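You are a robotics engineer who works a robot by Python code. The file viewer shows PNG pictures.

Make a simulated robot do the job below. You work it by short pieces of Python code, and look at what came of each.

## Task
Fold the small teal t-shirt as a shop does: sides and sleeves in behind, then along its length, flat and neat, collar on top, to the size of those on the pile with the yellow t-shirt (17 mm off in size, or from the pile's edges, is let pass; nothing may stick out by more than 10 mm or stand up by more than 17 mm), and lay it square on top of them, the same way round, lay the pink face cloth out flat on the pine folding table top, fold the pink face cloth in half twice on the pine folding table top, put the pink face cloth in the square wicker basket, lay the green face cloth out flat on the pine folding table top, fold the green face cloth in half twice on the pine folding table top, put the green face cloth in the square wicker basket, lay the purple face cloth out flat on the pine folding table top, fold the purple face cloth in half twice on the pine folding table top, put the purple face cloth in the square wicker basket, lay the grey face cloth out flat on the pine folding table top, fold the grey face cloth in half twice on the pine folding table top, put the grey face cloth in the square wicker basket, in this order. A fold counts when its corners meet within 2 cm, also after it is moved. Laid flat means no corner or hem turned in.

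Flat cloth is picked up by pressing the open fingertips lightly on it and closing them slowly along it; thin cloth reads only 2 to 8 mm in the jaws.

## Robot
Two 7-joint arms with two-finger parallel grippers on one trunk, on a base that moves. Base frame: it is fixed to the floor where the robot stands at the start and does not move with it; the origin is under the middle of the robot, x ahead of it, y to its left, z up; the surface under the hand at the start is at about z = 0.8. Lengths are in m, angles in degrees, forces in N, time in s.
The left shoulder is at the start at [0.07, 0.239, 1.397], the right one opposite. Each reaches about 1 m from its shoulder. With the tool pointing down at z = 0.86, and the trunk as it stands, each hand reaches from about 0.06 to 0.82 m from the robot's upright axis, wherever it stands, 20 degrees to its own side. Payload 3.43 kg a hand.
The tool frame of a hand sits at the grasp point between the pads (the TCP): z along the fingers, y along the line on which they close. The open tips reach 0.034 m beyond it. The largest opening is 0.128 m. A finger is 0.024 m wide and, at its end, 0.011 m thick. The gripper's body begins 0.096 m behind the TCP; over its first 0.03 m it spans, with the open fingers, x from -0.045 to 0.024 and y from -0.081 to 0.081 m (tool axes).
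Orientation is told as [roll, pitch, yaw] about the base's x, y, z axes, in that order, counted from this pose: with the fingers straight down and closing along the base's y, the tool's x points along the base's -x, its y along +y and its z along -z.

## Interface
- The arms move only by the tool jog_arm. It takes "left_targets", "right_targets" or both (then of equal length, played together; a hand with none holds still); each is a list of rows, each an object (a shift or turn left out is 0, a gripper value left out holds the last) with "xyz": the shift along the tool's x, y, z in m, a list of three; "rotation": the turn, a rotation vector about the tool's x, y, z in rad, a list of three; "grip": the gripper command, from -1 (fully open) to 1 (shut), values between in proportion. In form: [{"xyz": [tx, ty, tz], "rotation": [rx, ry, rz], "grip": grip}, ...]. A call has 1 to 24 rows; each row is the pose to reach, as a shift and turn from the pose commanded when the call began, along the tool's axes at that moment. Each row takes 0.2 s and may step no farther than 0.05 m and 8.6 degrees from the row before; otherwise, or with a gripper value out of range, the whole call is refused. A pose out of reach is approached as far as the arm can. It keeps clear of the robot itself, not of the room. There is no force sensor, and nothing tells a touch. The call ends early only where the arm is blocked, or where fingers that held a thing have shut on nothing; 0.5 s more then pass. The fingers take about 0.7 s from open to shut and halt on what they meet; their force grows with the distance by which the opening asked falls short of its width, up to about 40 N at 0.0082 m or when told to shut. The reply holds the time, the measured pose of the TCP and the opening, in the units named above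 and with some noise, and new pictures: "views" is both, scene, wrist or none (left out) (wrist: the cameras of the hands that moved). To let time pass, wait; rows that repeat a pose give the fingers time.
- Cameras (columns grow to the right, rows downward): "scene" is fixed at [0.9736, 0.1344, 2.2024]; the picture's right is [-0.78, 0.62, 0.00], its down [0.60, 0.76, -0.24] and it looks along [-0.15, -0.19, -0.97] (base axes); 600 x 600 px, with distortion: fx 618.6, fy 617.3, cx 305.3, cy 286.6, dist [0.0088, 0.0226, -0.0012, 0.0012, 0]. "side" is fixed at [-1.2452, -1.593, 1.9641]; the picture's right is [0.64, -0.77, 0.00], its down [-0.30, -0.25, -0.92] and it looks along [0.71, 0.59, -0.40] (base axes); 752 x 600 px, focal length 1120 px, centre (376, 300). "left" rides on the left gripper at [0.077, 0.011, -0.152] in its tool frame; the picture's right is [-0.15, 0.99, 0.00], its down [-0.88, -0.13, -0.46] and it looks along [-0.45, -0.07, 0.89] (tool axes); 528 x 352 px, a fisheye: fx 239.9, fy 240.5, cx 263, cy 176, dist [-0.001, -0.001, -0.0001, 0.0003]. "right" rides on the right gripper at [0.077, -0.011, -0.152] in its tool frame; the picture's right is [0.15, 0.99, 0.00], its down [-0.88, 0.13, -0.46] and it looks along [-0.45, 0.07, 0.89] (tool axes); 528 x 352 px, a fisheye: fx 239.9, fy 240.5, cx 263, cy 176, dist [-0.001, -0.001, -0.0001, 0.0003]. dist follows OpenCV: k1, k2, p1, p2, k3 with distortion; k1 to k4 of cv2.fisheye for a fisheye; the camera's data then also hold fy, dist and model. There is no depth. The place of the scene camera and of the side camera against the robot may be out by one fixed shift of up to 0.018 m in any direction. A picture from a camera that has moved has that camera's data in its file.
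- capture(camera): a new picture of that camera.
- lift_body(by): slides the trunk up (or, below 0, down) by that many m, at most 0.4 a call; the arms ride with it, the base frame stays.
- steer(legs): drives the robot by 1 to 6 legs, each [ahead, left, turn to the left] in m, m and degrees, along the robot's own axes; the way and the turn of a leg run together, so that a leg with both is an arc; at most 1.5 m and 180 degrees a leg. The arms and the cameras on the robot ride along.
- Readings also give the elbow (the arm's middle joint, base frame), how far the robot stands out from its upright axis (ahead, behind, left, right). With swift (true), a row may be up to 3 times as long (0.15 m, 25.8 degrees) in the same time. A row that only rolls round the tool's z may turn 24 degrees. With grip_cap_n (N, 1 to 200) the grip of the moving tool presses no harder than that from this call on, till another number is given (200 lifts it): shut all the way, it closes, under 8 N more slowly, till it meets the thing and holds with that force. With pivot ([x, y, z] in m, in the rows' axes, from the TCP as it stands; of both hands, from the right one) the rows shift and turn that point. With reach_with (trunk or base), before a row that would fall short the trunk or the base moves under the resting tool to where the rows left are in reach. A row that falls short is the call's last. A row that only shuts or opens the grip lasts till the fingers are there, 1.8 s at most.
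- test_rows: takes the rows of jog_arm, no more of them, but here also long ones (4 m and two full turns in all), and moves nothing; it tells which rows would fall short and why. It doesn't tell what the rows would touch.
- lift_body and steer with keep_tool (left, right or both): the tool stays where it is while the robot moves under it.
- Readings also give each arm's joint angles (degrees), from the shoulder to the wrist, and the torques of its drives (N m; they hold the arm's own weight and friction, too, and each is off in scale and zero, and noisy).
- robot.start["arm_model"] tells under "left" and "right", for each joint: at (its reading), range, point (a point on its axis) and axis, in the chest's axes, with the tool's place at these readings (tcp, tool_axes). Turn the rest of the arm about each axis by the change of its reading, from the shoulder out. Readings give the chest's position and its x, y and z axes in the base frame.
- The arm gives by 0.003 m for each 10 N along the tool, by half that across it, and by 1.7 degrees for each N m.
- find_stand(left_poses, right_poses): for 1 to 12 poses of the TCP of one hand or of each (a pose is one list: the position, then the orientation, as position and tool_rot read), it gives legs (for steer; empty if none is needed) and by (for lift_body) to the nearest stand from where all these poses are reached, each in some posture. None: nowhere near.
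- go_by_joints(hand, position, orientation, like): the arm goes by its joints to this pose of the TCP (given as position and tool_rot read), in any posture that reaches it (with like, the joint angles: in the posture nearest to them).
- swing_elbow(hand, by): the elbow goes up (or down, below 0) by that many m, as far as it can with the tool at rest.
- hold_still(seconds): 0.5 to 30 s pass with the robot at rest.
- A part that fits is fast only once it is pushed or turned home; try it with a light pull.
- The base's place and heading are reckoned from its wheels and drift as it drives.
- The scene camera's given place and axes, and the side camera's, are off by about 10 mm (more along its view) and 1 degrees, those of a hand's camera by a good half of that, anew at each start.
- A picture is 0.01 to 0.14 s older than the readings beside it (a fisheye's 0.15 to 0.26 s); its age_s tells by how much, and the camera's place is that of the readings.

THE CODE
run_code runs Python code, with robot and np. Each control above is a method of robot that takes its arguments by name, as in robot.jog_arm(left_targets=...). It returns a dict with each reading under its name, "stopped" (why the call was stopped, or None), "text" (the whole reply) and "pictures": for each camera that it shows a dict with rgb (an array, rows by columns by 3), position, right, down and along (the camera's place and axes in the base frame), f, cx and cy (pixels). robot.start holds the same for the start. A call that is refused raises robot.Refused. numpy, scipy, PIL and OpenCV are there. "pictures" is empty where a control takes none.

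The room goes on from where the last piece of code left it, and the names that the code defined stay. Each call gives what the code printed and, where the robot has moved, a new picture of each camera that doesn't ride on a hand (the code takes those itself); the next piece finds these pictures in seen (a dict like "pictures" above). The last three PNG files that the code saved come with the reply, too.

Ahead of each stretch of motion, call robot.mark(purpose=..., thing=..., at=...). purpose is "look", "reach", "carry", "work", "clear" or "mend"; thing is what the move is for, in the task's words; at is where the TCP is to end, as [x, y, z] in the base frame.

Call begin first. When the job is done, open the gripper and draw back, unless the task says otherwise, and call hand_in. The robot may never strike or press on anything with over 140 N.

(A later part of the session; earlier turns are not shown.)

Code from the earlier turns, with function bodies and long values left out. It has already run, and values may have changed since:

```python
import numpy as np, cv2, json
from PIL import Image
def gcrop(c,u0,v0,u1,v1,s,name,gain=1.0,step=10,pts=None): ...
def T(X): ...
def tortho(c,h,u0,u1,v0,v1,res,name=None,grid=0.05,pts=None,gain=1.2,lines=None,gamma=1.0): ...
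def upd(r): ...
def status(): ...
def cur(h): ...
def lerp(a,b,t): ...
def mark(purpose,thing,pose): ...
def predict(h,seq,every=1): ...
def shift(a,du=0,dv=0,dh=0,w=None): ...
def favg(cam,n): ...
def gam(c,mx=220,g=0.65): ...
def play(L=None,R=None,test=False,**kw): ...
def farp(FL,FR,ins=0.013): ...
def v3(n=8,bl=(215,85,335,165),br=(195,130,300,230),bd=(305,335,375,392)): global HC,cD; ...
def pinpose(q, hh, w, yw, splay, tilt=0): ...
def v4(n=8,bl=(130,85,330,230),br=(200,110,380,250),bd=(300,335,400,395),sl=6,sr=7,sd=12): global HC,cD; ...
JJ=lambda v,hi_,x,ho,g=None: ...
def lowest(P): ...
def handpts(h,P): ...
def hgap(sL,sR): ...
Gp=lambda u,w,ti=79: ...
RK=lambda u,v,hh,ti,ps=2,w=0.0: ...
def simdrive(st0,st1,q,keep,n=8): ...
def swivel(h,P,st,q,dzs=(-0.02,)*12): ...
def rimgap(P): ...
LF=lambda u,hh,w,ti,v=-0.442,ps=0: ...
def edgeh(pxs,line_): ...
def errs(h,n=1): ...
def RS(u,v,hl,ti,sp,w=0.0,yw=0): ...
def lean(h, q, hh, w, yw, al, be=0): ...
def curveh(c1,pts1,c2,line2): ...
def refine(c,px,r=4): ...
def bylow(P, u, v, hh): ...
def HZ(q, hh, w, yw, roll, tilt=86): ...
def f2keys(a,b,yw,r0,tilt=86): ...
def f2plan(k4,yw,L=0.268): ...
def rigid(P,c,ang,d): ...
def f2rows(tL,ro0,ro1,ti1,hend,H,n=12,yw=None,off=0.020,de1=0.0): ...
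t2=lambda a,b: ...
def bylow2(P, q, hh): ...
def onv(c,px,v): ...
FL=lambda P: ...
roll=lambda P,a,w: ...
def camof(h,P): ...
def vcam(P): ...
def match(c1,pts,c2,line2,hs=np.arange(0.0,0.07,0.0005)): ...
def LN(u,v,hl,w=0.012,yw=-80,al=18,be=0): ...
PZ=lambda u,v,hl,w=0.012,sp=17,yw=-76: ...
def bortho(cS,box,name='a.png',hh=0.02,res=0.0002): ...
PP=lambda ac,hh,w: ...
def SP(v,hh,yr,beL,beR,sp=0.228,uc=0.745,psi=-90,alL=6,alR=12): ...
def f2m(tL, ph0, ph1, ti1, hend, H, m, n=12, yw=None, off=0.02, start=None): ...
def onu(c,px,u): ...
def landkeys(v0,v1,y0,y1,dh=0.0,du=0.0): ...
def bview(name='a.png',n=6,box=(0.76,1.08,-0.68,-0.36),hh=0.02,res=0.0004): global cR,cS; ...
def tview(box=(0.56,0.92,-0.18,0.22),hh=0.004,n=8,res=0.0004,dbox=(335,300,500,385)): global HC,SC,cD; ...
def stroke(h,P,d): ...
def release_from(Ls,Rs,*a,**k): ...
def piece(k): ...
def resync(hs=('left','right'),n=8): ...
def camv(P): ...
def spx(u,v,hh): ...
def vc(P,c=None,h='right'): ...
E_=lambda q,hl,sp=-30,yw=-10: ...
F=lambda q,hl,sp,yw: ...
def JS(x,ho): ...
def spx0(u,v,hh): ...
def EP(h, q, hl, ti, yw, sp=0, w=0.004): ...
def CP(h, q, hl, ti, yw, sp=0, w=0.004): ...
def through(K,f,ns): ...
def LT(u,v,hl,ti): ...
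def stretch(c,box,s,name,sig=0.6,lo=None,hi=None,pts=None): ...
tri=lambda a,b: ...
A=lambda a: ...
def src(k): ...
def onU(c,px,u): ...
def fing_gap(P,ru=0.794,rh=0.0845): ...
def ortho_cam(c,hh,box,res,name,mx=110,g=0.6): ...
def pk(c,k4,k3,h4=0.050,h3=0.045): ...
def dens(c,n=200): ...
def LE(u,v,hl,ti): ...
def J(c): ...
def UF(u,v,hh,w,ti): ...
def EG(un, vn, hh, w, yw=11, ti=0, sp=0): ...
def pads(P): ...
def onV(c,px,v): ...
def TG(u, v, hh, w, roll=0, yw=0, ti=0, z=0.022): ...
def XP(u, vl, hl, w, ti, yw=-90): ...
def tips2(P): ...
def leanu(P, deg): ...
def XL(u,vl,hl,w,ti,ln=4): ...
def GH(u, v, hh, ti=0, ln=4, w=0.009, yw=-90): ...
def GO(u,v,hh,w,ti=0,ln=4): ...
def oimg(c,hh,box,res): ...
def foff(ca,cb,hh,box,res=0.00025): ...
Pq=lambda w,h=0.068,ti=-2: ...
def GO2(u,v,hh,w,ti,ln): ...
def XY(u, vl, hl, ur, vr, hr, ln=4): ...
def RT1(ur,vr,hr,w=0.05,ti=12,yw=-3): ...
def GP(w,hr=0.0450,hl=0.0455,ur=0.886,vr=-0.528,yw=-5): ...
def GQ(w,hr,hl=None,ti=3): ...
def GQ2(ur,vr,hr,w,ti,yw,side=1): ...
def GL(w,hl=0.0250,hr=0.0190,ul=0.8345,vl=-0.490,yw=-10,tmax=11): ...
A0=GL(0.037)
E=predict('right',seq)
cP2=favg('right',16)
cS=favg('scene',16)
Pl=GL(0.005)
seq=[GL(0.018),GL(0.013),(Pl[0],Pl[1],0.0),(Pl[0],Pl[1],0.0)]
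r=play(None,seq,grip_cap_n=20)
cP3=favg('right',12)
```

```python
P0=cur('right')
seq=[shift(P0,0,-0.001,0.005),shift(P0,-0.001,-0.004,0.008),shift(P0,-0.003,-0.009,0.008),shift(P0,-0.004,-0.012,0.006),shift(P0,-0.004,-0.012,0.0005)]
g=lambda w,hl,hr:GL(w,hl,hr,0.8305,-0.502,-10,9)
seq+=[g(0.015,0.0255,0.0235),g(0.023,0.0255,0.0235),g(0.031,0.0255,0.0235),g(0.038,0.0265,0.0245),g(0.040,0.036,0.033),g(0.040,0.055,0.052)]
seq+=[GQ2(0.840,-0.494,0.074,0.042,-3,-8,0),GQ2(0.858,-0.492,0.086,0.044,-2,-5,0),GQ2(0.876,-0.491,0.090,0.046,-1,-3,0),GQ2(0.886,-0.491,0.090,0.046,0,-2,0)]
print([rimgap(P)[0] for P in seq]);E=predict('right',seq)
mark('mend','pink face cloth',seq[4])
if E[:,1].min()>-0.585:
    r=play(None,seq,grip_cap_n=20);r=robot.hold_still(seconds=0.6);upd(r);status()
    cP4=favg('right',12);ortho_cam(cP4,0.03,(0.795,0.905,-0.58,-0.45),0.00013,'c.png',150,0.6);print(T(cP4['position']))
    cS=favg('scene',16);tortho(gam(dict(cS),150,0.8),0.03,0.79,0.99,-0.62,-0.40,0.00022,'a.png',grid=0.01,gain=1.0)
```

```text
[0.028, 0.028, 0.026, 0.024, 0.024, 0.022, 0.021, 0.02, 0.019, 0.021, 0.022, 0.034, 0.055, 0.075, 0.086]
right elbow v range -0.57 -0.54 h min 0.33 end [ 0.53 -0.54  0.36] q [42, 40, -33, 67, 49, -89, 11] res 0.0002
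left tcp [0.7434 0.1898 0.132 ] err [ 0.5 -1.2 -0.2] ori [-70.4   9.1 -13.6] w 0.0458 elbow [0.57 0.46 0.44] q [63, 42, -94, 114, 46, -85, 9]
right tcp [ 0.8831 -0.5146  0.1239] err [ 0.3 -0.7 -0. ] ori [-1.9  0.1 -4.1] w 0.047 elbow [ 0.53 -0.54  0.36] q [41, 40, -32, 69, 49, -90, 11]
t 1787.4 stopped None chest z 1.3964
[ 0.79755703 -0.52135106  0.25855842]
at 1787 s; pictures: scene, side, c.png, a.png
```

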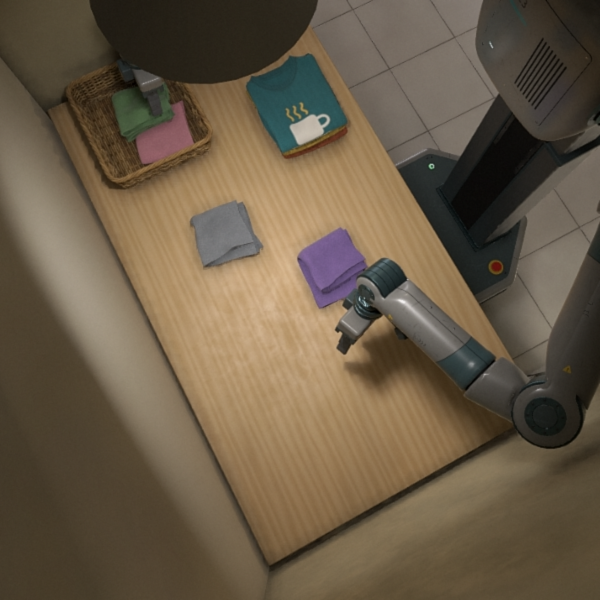

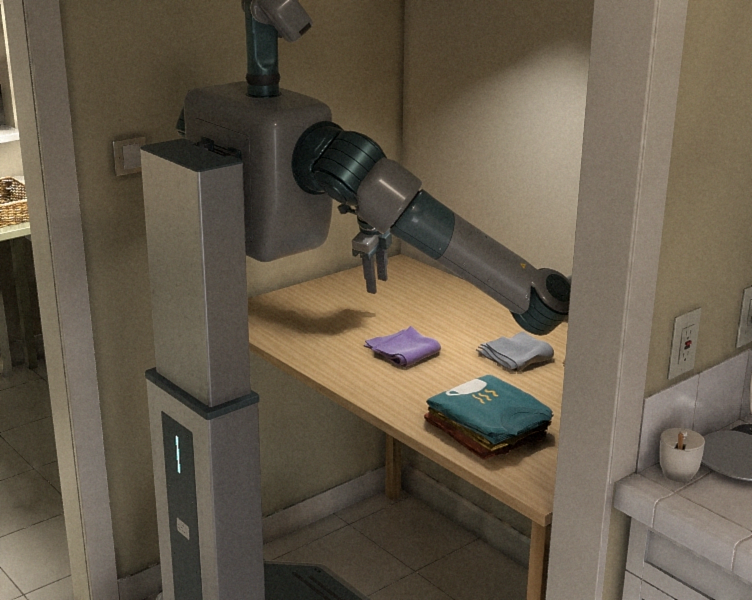

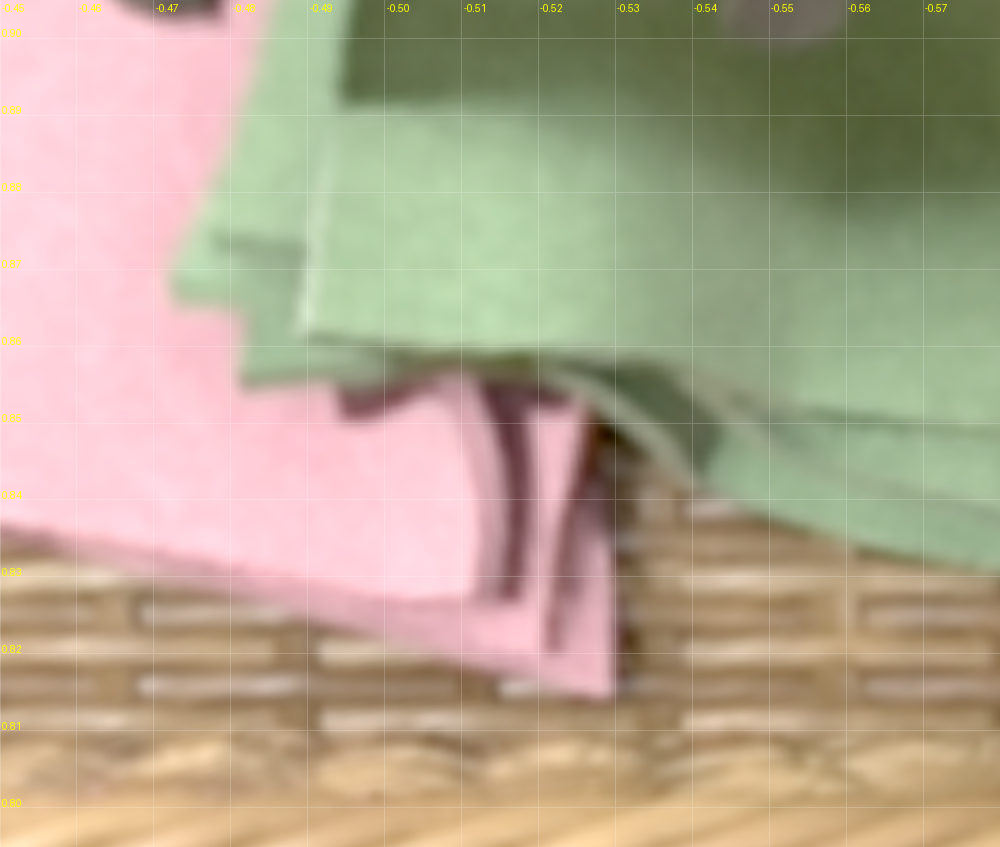

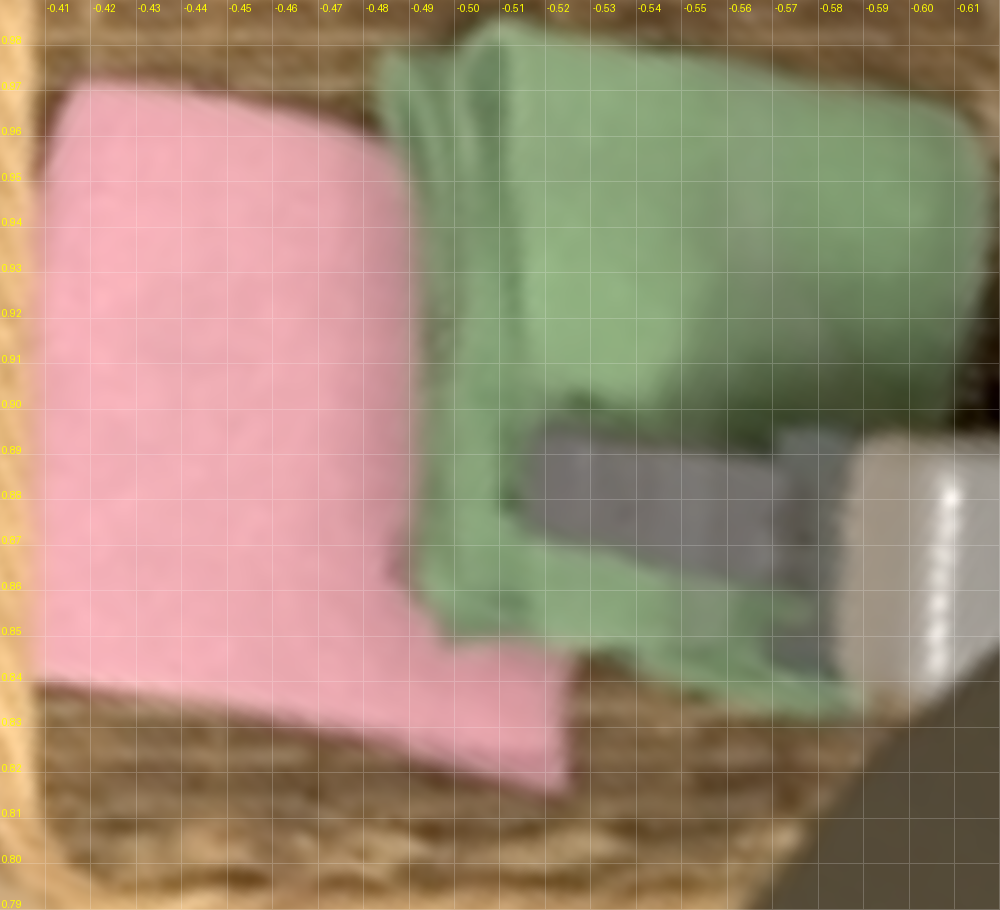

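```python
def IR(u,v,hl,ti=6,yw=-8,w=0.0,ln=4):
    P=GH(0.9,-0.5,0.05,ti,ln);P=rigid(P,(0.9,-0.5),yw,(0,0));P=(P[0],P[1],w)
    c=[T(P[0]+P[1]@np.array([x,y*(w/2+0.009),0.034])) for x in(-0.012,0.012) for y in(-1,1)];m=np.mean(c,0)
    return shift(P,u-m[0],v-m[1],hl-min(p[2] for p in c))
seq=[IR(0.872,-0.508,0.086,1,-3,0.034),IR(0.853,-0.500,0.078,3,-5,0.020),IR(0.838,-0.495,0.064,5,-7,0.0),IR(0.833,-0.495,0.048),IR(0.832,-0.500,0.037),IR(0.832,-0.508,0.030),IR(0.8315,-0.516,0.0262),IR(0.831,-0.522,0.0252),IR(0.831,-0.523,0.0245),IR(0.831,-0.523,0.031),IR(0.832,-0.521,0.050,5),IR(0.842,-0.519,0.072,3,-6,0.02),IR(0.860,-0.517,0.086,2,-4,0.035),IR(0.877,-0.515,0.090,1,-3,0.046),IR(0.886,-0.514,0.090,0,-2,0.046)]
print([rimgap(P)[0] for P in seq]);E=predict('right',seq)
mark('mend','pink face cloth',seq[8])
if E[:,1].min()>-0.585:
    r=play(None,seq,grip_cap_n=20);r=robot.hold_still(seconds=0.6);upd(r);status()
    cP5=favg('right',12);ortho_cam(cP5,0.03,(0.795,0.905,-0.58,-0.45),0.00013,'c.png',150,0.6);print(T(cP5['position']))
    cS=favg('scene',16);tortho(gam(dict(cS),150,0.8),0.03,0.79,0.99,-0.62,-0.40,0.00022,'a.png',grid=0.01,gain=1.0)
```

```text
[0.073, 0.053, 0.037, 0.032, 0.03, 0.031, 0.029, 0.028, 0.028, 0.03, 0.031, 0.042, 0.06, 0.078, 0.087]
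right elbow v range -0.56 -0.54 h min 0.33 end [ 0.53 -0.54  0.36] q [42, 40, -33, 67, 49, -89, 11] res 0.0002
left tcp [0.7435 0.1898 0.132 ] err [ 0.6 -1.2 -0.2] ori [-70.4   9.1 -13.6] w 0.0458 elbow [0.57 0.46 0.44] q [63, 42, -94, 114, 46, -85, 9]
right tcp [ 0.8842 -0.5142  0.1245] err [ 0.6 -0.3 -0.3] ori [-2.   0.1 -4.1] w 0.0458 elbow [ 0.53 -0.54  0.36] q [41, 40, -32, 69, 49, -90, 11]
t 1791.5 stopped None chest z 1.3964
[ 0.79848208 -0.52079463  0.25905699]
at 1791 s; pictures: scene, side, c.png, a.png
```

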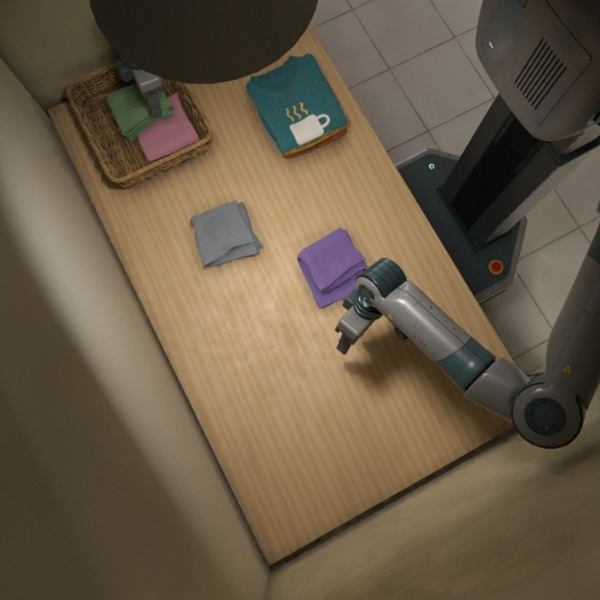

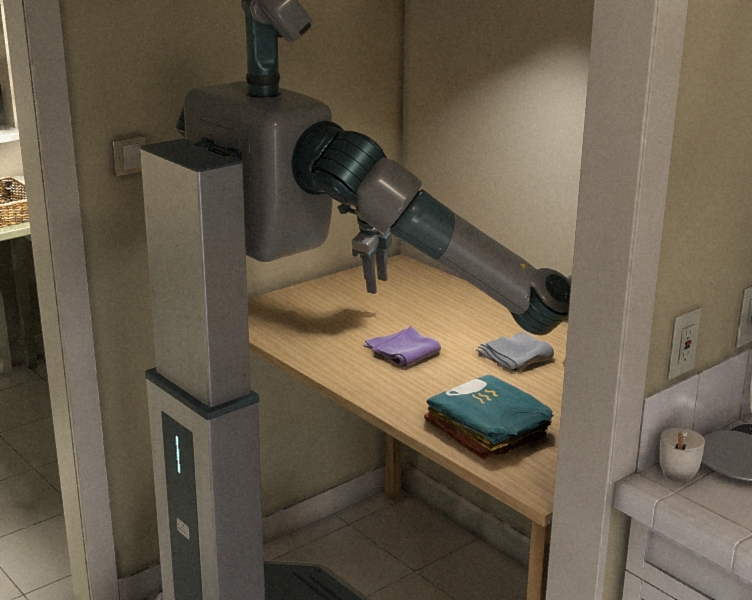

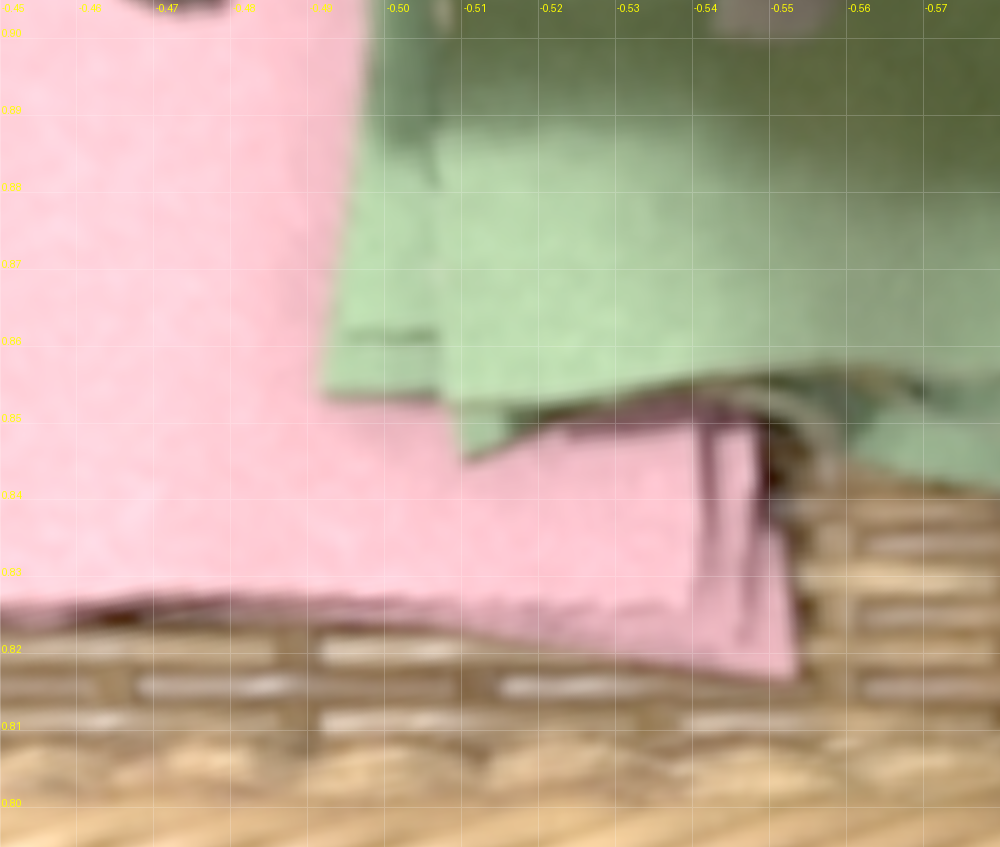

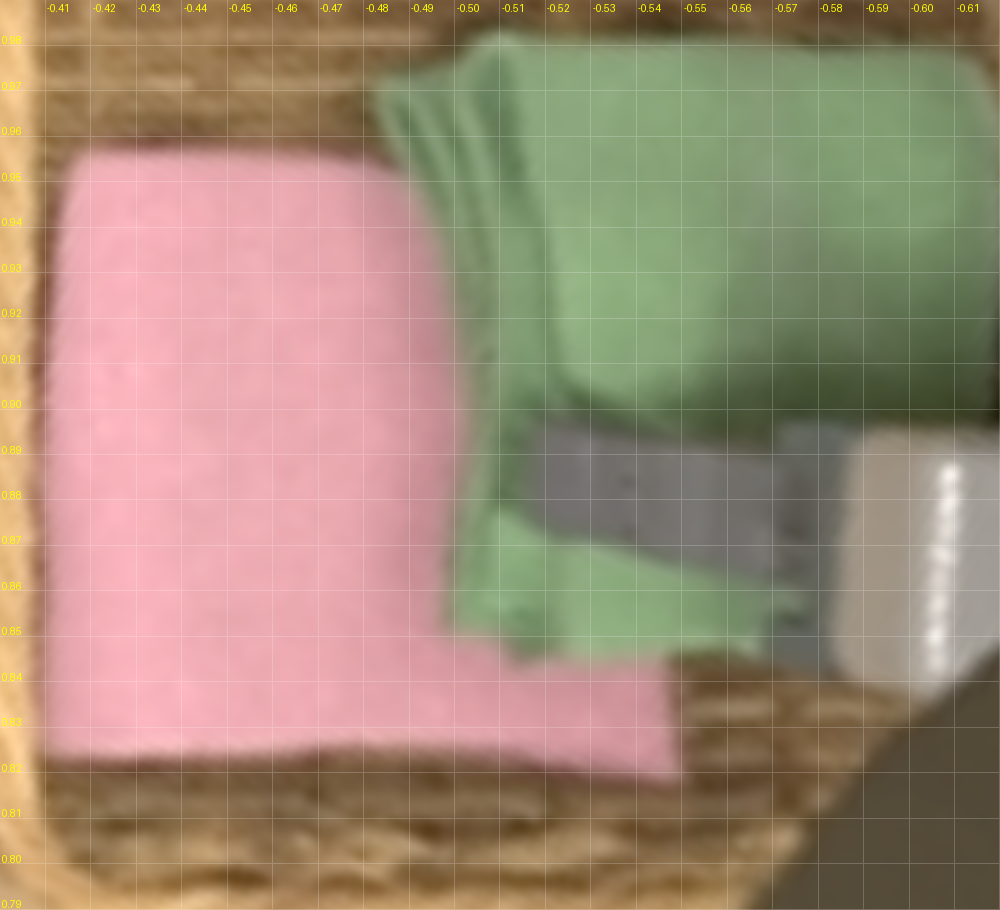

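```python
seq=[IR(0.880,-0.522,0.086,0,-2,0.03),IR(0.873,-0.531,0.078,0,-1,0.012),IR(0.869,-0.536,0.068,0,0,0.0),IR(0.868,-0.537,0.057,0,0),IR(0.868,-0.537,0.048,0,0),IR(0.868,-0.537,0.0425,0,0),IR(0.868,-0.537,0.0415,0,0),IR(0.868,-0.537,0.050,0,0),IR(0.869,-0.536,0.068,0,0),IR(0.876,-0.530,0.084,0,-1,0.025),IR(0.884,-0.524,0.090,0,-2,0.046)]
E=predict('right',seq)
mark('mend','green face cloth',seq[6])
if E[:,1].min()>-0.585:
    r=play(None,seq,grip_cap_n=20);r=robot.hold_still(seconds=0.6);upd(r);status()
    cP6=favg('right',12);ortho_cam(cP6,0.03,(0.795,0.905,-0.61,-0.47),0.00014,'c.png',150,0.6);print(T(cP6['position']))
    cS=favg('scene',16);tortho(gam(dict(cS),150,0.8),0.03,0.79,0.99,-0.64,-0.40,0.00024,'a.png',grid=0.01,gain=1.0)
```

```text
right elbow v range -0.55 -0.54 h min 0.35 end [ 0.53 -0.54  0.36] q [41, 40, -32, 67, 49, -89, 9] res 0.0002
left tcp [0.7435 0.1897 0.132 ] err [ 0.6 -1.3 -0.2] ori [-70.4   9.1 -13.6] w 0.0458 elbow [0.58 0.46 0.44] q [63, 42, -94, 114, 46, -85, 9]
right tcp [ 0.8823 -0.5248  0.1241] err [ 0.6 -0.9 -0.7] ori [-2.1 -0.1 -4. ] w 0.0455 elbow [ 0.52 -0.54  0.36] q [41, 40, -31, 68, 49, -90, 10]
t 1794.8 stopped None chest z 1.3964
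[ 0.79702947 -0.53102972  0.25884564]
at 1795 s; pictures: scene, side, c.png, a.png
```

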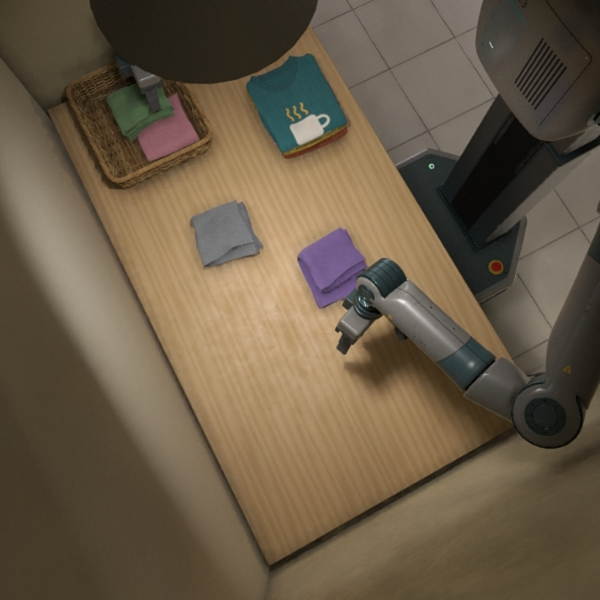

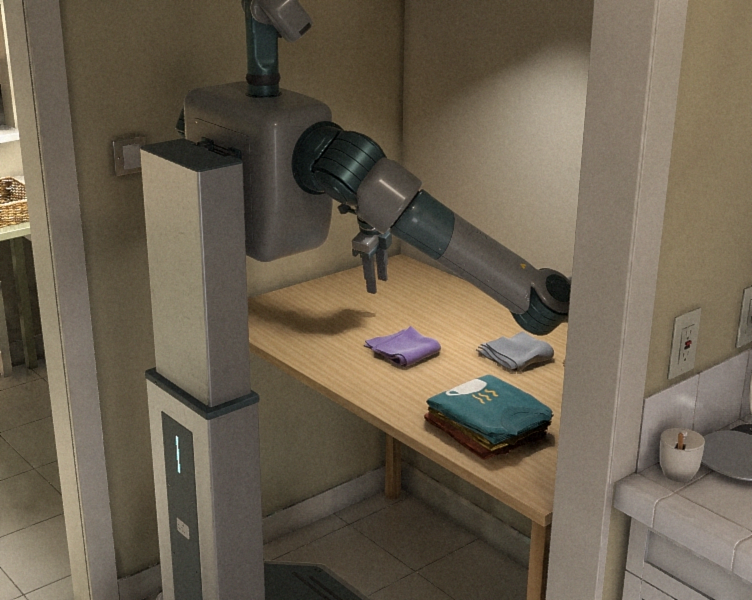

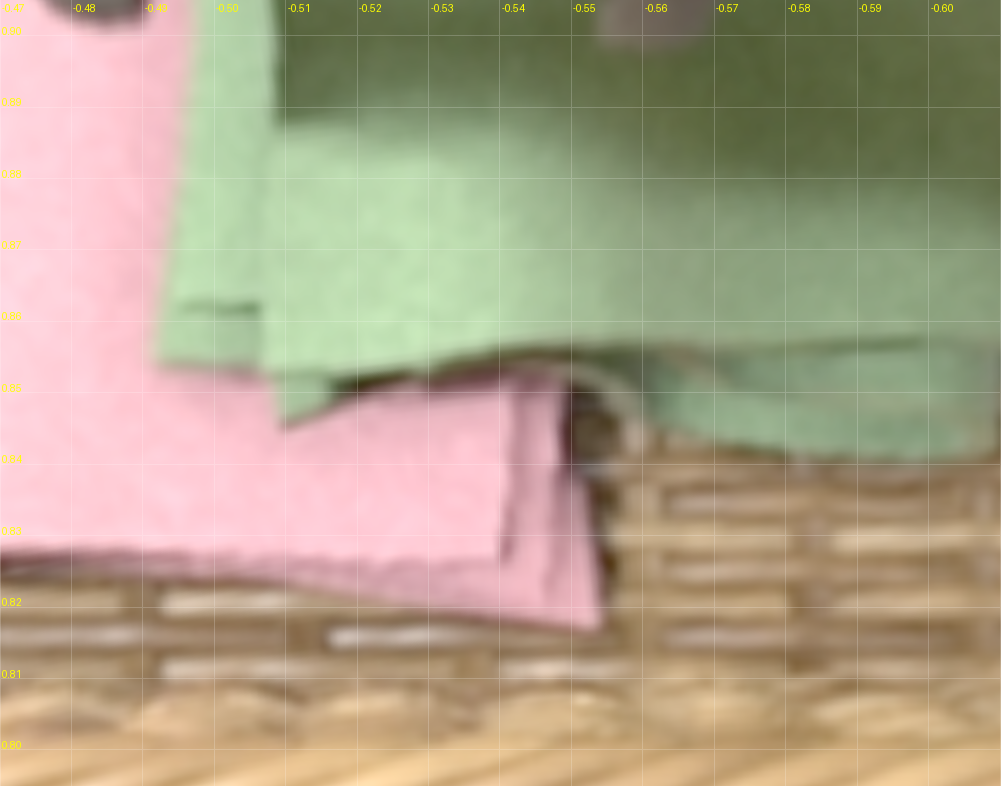

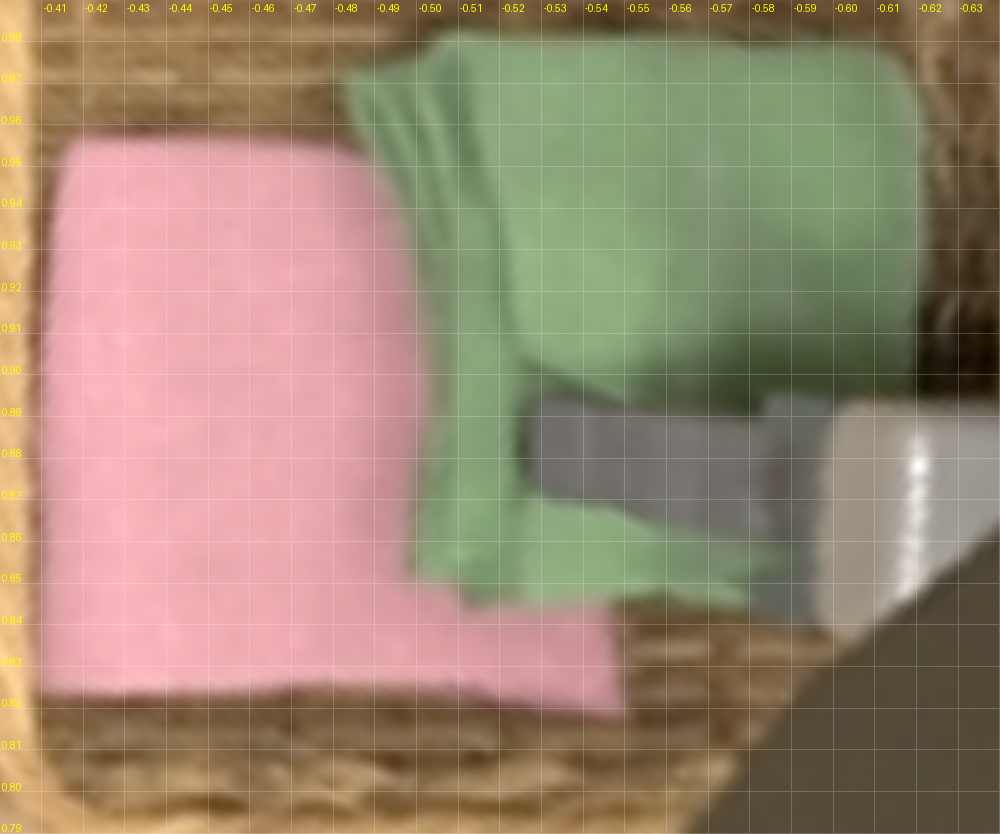

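```python
status()
import inspect
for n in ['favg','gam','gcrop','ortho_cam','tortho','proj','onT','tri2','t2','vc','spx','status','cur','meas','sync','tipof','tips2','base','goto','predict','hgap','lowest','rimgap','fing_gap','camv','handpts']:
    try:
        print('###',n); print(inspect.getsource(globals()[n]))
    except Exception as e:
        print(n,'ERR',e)
```

```text
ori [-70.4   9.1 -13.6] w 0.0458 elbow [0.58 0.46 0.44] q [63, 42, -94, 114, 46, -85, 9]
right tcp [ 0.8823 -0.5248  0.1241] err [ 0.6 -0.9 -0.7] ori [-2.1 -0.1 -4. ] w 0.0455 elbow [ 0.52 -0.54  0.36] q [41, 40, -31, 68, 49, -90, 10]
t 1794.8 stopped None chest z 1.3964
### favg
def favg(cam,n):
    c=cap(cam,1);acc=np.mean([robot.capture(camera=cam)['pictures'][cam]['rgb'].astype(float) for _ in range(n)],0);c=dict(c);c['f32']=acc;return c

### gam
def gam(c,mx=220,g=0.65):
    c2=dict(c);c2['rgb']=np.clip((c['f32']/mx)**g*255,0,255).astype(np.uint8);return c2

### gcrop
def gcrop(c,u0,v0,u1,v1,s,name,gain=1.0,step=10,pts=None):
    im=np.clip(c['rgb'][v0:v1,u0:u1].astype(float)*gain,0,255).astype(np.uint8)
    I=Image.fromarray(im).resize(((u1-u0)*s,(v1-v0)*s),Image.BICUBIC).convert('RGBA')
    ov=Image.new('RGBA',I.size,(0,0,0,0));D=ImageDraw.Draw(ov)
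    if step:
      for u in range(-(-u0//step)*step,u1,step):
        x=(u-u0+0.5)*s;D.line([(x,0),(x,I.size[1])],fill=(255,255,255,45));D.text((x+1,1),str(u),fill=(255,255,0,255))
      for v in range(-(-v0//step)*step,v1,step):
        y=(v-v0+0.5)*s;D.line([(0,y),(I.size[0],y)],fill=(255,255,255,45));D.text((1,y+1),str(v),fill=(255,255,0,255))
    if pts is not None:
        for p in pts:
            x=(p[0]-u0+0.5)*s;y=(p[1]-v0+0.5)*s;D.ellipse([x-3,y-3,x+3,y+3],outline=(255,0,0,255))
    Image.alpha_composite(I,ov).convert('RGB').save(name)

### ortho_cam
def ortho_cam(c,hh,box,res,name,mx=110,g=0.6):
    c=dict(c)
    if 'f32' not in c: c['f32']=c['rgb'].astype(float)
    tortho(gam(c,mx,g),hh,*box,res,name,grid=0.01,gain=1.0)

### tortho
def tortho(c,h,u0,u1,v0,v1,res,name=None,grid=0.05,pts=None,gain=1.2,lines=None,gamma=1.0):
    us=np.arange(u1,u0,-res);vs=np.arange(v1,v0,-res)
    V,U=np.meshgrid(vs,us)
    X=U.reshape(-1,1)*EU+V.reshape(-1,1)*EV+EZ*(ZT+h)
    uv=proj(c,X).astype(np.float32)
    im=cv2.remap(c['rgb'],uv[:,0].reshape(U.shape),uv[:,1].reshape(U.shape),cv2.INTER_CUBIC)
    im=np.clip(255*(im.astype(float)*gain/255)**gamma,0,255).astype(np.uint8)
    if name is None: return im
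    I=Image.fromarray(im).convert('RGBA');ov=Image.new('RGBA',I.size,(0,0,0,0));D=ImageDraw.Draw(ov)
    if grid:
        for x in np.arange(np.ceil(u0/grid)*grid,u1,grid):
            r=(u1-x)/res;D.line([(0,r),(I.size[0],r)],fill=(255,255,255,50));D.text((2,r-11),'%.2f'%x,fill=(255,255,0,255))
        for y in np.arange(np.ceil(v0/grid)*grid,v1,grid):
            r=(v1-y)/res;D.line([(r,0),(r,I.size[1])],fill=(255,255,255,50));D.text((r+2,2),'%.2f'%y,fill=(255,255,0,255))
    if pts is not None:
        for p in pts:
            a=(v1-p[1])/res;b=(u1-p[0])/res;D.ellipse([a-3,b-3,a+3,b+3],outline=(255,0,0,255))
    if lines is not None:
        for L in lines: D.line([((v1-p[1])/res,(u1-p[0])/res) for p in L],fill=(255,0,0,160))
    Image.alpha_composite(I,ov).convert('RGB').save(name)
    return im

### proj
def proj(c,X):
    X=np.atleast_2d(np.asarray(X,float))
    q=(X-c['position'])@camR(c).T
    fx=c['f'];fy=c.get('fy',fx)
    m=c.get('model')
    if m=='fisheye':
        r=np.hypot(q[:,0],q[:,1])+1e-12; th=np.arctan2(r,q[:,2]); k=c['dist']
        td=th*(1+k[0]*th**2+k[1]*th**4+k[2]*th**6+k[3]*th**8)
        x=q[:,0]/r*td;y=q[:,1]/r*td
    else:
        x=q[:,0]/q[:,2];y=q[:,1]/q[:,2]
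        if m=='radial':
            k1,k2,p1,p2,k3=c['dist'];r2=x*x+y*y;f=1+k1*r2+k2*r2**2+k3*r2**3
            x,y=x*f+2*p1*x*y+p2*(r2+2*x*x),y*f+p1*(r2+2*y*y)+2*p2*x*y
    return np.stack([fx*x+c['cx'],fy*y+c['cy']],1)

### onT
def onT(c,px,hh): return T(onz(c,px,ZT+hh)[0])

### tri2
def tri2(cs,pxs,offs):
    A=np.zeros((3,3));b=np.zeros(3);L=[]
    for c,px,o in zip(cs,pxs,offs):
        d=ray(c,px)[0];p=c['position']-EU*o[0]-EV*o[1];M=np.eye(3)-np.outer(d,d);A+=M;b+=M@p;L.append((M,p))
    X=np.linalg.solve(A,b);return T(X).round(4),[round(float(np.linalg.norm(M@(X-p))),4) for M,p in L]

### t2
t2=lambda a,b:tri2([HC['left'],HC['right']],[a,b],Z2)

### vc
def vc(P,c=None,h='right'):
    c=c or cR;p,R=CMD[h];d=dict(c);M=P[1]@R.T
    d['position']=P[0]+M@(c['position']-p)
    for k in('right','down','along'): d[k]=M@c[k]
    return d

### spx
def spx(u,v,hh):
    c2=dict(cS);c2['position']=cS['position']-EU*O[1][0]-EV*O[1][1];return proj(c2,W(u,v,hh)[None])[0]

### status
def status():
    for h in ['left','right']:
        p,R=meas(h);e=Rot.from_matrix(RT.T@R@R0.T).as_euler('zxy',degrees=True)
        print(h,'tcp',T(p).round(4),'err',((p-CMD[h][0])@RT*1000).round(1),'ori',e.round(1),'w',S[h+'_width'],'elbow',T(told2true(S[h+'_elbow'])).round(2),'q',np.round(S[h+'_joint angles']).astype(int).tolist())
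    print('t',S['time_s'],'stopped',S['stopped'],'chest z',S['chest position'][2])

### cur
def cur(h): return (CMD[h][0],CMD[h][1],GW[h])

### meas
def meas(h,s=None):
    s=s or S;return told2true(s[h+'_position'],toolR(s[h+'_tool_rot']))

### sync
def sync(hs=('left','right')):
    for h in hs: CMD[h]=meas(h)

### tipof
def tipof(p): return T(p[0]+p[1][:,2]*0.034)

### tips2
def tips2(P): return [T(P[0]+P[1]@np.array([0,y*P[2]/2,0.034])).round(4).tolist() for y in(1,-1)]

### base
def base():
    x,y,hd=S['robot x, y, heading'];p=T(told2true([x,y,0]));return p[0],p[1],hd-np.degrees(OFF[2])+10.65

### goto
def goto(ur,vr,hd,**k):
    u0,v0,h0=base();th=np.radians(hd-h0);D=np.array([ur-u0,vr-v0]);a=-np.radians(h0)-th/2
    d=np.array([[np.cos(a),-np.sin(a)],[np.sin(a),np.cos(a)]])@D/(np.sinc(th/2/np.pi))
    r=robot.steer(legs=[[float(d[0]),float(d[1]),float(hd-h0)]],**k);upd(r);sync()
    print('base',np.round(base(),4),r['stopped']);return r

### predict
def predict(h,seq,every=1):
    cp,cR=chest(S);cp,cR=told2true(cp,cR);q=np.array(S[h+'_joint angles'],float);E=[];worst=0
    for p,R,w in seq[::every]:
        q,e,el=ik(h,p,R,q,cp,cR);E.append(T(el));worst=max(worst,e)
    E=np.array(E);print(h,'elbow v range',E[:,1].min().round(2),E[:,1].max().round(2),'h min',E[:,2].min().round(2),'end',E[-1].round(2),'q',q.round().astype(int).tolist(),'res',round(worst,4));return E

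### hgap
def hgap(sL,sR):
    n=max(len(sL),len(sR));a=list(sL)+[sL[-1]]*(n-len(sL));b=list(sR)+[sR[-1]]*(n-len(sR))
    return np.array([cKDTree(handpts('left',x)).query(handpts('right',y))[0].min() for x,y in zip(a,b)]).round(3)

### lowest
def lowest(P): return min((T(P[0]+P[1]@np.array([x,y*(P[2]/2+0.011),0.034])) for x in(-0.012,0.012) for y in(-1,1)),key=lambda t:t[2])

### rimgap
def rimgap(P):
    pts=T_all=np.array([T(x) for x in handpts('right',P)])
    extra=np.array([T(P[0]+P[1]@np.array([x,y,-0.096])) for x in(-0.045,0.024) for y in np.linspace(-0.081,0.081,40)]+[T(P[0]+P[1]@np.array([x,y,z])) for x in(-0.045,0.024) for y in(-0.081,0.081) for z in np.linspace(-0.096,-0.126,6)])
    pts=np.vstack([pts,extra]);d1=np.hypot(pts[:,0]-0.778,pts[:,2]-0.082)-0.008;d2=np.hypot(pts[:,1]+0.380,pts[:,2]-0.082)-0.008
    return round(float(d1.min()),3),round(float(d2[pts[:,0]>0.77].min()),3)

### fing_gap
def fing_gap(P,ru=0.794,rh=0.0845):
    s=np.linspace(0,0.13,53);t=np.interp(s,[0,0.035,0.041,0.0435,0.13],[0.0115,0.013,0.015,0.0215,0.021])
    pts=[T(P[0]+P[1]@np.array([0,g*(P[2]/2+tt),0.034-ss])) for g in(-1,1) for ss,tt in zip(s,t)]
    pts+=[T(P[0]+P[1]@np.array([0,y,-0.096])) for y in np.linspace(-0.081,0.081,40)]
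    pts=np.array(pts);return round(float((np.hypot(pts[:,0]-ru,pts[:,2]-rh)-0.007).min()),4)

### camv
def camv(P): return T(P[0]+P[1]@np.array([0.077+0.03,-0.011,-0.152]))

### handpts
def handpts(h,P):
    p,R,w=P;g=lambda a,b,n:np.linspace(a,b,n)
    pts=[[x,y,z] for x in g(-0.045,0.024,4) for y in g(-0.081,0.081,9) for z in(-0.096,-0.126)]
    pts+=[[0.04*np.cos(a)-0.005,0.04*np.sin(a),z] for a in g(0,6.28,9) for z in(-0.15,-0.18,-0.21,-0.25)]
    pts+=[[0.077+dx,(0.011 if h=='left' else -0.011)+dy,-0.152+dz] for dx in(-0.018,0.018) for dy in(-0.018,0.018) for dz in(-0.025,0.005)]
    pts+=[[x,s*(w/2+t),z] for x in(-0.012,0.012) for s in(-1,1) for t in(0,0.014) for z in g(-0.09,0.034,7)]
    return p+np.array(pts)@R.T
at 1795 s; pictures: none, as the robot has not moved
```

```python
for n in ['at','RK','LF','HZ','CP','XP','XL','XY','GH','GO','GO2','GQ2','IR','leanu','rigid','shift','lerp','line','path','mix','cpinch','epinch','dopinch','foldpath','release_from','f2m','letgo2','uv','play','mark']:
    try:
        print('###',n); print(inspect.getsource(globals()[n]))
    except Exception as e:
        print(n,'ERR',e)
cS=favg('scene',8)
tortho(gam(dict(cS),165,0.9),0.01,0.40,1.14,-0.70,0.55,0.0011,'a.png',grid=0.05,gain=1.0)
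```

```text
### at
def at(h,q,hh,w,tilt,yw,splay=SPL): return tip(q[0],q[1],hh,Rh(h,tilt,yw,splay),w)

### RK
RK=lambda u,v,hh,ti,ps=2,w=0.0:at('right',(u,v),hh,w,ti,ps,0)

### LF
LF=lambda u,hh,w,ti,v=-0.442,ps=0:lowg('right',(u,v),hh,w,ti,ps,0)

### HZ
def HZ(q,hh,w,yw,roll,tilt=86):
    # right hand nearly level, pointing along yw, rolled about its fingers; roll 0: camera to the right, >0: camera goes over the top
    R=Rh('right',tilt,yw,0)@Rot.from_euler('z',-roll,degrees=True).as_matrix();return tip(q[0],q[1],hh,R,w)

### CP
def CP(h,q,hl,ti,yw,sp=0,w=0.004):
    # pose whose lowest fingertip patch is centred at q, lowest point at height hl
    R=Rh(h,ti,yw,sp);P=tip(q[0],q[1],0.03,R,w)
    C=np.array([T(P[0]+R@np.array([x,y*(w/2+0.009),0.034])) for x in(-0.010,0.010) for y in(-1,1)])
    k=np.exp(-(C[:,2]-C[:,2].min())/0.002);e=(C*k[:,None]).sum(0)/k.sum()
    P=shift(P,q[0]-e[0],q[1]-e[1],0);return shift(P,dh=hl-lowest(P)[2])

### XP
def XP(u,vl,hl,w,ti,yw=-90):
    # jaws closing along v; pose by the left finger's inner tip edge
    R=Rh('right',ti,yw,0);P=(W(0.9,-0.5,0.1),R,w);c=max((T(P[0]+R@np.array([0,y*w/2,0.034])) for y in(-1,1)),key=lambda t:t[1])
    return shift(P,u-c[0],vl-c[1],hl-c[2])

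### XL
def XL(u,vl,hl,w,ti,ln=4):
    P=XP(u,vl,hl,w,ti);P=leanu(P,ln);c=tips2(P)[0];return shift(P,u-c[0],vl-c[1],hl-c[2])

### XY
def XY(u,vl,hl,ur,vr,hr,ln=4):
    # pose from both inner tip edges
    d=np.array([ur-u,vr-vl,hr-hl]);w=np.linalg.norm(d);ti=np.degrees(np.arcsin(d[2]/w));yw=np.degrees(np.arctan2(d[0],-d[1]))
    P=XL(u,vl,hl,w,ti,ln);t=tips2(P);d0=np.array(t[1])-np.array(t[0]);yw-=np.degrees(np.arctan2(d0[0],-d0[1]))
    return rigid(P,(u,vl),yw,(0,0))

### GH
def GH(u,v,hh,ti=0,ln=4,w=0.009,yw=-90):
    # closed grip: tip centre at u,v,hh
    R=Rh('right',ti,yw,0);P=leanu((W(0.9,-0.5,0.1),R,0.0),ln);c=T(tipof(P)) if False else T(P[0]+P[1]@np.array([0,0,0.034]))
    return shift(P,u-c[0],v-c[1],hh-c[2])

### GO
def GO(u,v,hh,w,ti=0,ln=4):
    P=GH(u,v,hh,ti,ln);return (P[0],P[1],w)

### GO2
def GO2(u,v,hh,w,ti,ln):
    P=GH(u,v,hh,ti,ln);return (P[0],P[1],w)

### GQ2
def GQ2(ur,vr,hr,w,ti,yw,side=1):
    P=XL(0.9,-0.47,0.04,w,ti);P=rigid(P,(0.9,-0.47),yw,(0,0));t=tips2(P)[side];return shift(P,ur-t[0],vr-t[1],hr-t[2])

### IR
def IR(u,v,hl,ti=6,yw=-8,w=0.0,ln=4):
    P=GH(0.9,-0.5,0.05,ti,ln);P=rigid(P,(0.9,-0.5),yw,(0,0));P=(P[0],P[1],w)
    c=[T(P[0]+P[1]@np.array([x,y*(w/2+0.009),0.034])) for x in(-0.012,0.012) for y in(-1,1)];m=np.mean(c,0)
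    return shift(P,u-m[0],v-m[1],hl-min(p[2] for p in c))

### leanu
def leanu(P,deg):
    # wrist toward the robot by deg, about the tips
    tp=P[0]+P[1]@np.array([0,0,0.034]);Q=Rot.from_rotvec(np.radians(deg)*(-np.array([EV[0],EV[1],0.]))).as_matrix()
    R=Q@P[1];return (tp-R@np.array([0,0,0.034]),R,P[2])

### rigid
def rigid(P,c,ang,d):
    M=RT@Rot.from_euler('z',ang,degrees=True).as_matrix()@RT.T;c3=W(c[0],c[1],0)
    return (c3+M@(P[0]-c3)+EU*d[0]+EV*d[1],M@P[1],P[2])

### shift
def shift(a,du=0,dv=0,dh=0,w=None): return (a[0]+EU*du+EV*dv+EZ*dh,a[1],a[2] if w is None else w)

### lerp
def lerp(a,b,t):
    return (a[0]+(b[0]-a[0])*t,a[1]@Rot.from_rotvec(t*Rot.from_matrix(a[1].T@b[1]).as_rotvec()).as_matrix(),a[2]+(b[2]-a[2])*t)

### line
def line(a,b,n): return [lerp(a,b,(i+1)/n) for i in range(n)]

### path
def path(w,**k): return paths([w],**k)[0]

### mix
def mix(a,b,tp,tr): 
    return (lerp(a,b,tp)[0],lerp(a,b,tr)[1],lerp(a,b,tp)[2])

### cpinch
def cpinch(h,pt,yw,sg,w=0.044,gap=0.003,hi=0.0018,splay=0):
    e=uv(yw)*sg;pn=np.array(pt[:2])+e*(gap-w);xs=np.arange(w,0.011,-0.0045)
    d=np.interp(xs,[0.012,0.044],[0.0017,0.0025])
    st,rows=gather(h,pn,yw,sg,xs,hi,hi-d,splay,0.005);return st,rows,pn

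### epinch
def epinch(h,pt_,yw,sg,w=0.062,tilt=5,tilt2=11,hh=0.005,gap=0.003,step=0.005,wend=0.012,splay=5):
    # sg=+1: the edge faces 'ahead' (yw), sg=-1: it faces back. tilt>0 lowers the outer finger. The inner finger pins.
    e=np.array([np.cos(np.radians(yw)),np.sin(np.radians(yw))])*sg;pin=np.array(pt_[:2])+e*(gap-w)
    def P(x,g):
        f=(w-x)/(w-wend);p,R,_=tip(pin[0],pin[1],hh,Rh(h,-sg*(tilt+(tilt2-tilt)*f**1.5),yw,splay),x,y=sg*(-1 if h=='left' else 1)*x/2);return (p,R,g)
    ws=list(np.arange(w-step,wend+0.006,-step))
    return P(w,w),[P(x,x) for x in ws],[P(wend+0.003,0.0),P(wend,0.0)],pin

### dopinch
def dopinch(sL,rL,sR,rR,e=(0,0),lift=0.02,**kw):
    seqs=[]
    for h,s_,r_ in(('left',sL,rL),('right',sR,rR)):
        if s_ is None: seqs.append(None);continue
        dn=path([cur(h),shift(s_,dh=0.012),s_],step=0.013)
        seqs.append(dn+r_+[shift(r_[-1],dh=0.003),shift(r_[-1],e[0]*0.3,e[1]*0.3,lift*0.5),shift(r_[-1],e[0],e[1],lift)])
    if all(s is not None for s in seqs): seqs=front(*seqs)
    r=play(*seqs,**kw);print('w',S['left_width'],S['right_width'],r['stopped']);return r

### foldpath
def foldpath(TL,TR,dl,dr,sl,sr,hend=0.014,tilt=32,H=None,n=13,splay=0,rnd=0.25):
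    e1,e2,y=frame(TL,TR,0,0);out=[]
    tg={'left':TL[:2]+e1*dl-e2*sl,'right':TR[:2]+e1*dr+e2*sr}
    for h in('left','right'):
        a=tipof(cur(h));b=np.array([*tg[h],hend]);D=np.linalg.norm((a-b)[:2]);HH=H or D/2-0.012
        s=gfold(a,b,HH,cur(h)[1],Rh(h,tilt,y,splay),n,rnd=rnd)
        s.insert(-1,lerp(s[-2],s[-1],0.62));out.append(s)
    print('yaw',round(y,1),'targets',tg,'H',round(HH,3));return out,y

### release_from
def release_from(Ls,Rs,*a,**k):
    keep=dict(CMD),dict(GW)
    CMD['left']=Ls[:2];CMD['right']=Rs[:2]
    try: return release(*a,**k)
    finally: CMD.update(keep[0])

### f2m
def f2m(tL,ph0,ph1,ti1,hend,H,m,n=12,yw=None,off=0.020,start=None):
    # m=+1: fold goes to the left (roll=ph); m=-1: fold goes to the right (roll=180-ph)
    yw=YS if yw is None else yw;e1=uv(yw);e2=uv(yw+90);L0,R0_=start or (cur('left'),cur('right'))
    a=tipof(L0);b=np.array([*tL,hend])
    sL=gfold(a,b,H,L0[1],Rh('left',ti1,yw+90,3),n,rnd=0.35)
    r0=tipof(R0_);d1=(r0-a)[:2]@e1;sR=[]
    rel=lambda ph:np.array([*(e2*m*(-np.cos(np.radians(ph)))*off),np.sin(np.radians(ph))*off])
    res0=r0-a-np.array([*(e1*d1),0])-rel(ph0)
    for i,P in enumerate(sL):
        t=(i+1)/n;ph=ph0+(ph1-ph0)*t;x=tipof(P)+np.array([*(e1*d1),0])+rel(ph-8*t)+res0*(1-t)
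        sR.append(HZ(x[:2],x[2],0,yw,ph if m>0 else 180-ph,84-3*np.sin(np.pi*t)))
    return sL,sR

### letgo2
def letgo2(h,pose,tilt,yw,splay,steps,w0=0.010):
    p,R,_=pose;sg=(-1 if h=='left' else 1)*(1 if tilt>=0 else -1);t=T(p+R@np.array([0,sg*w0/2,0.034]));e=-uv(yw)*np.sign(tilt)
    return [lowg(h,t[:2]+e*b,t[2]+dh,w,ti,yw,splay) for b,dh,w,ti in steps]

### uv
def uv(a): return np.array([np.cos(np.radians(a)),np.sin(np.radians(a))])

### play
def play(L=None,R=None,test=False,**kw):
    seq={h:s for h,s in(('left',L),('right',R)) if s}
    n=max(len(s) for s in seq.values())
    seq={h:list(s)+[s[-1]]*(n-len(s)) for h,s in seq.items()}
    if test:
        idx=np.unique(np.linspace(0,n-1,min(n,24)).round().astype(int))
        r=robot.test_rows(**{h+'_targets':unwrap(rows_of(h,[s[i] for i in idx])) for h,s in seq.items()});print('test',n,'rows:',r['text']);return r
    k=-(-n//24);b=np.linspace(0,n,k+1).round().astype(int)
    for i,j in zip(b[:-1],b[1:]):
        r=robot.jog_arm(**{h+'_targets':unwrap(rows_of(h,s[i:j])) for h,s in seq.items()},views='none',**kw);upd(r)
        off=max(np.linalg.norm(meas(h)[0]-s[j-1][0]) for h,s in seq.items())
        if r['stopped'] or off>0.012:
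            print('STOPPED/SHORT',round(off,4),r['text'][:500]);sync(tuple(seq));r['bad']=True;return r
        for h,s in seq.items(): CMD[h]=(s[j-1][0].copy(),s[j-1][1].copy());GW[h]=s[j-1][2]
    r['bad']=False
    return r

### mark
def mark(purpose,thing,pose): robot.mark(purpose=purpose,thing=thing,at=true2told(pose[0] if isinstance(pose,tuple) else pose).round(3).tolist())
at 1795 s; pictures: a.png
```

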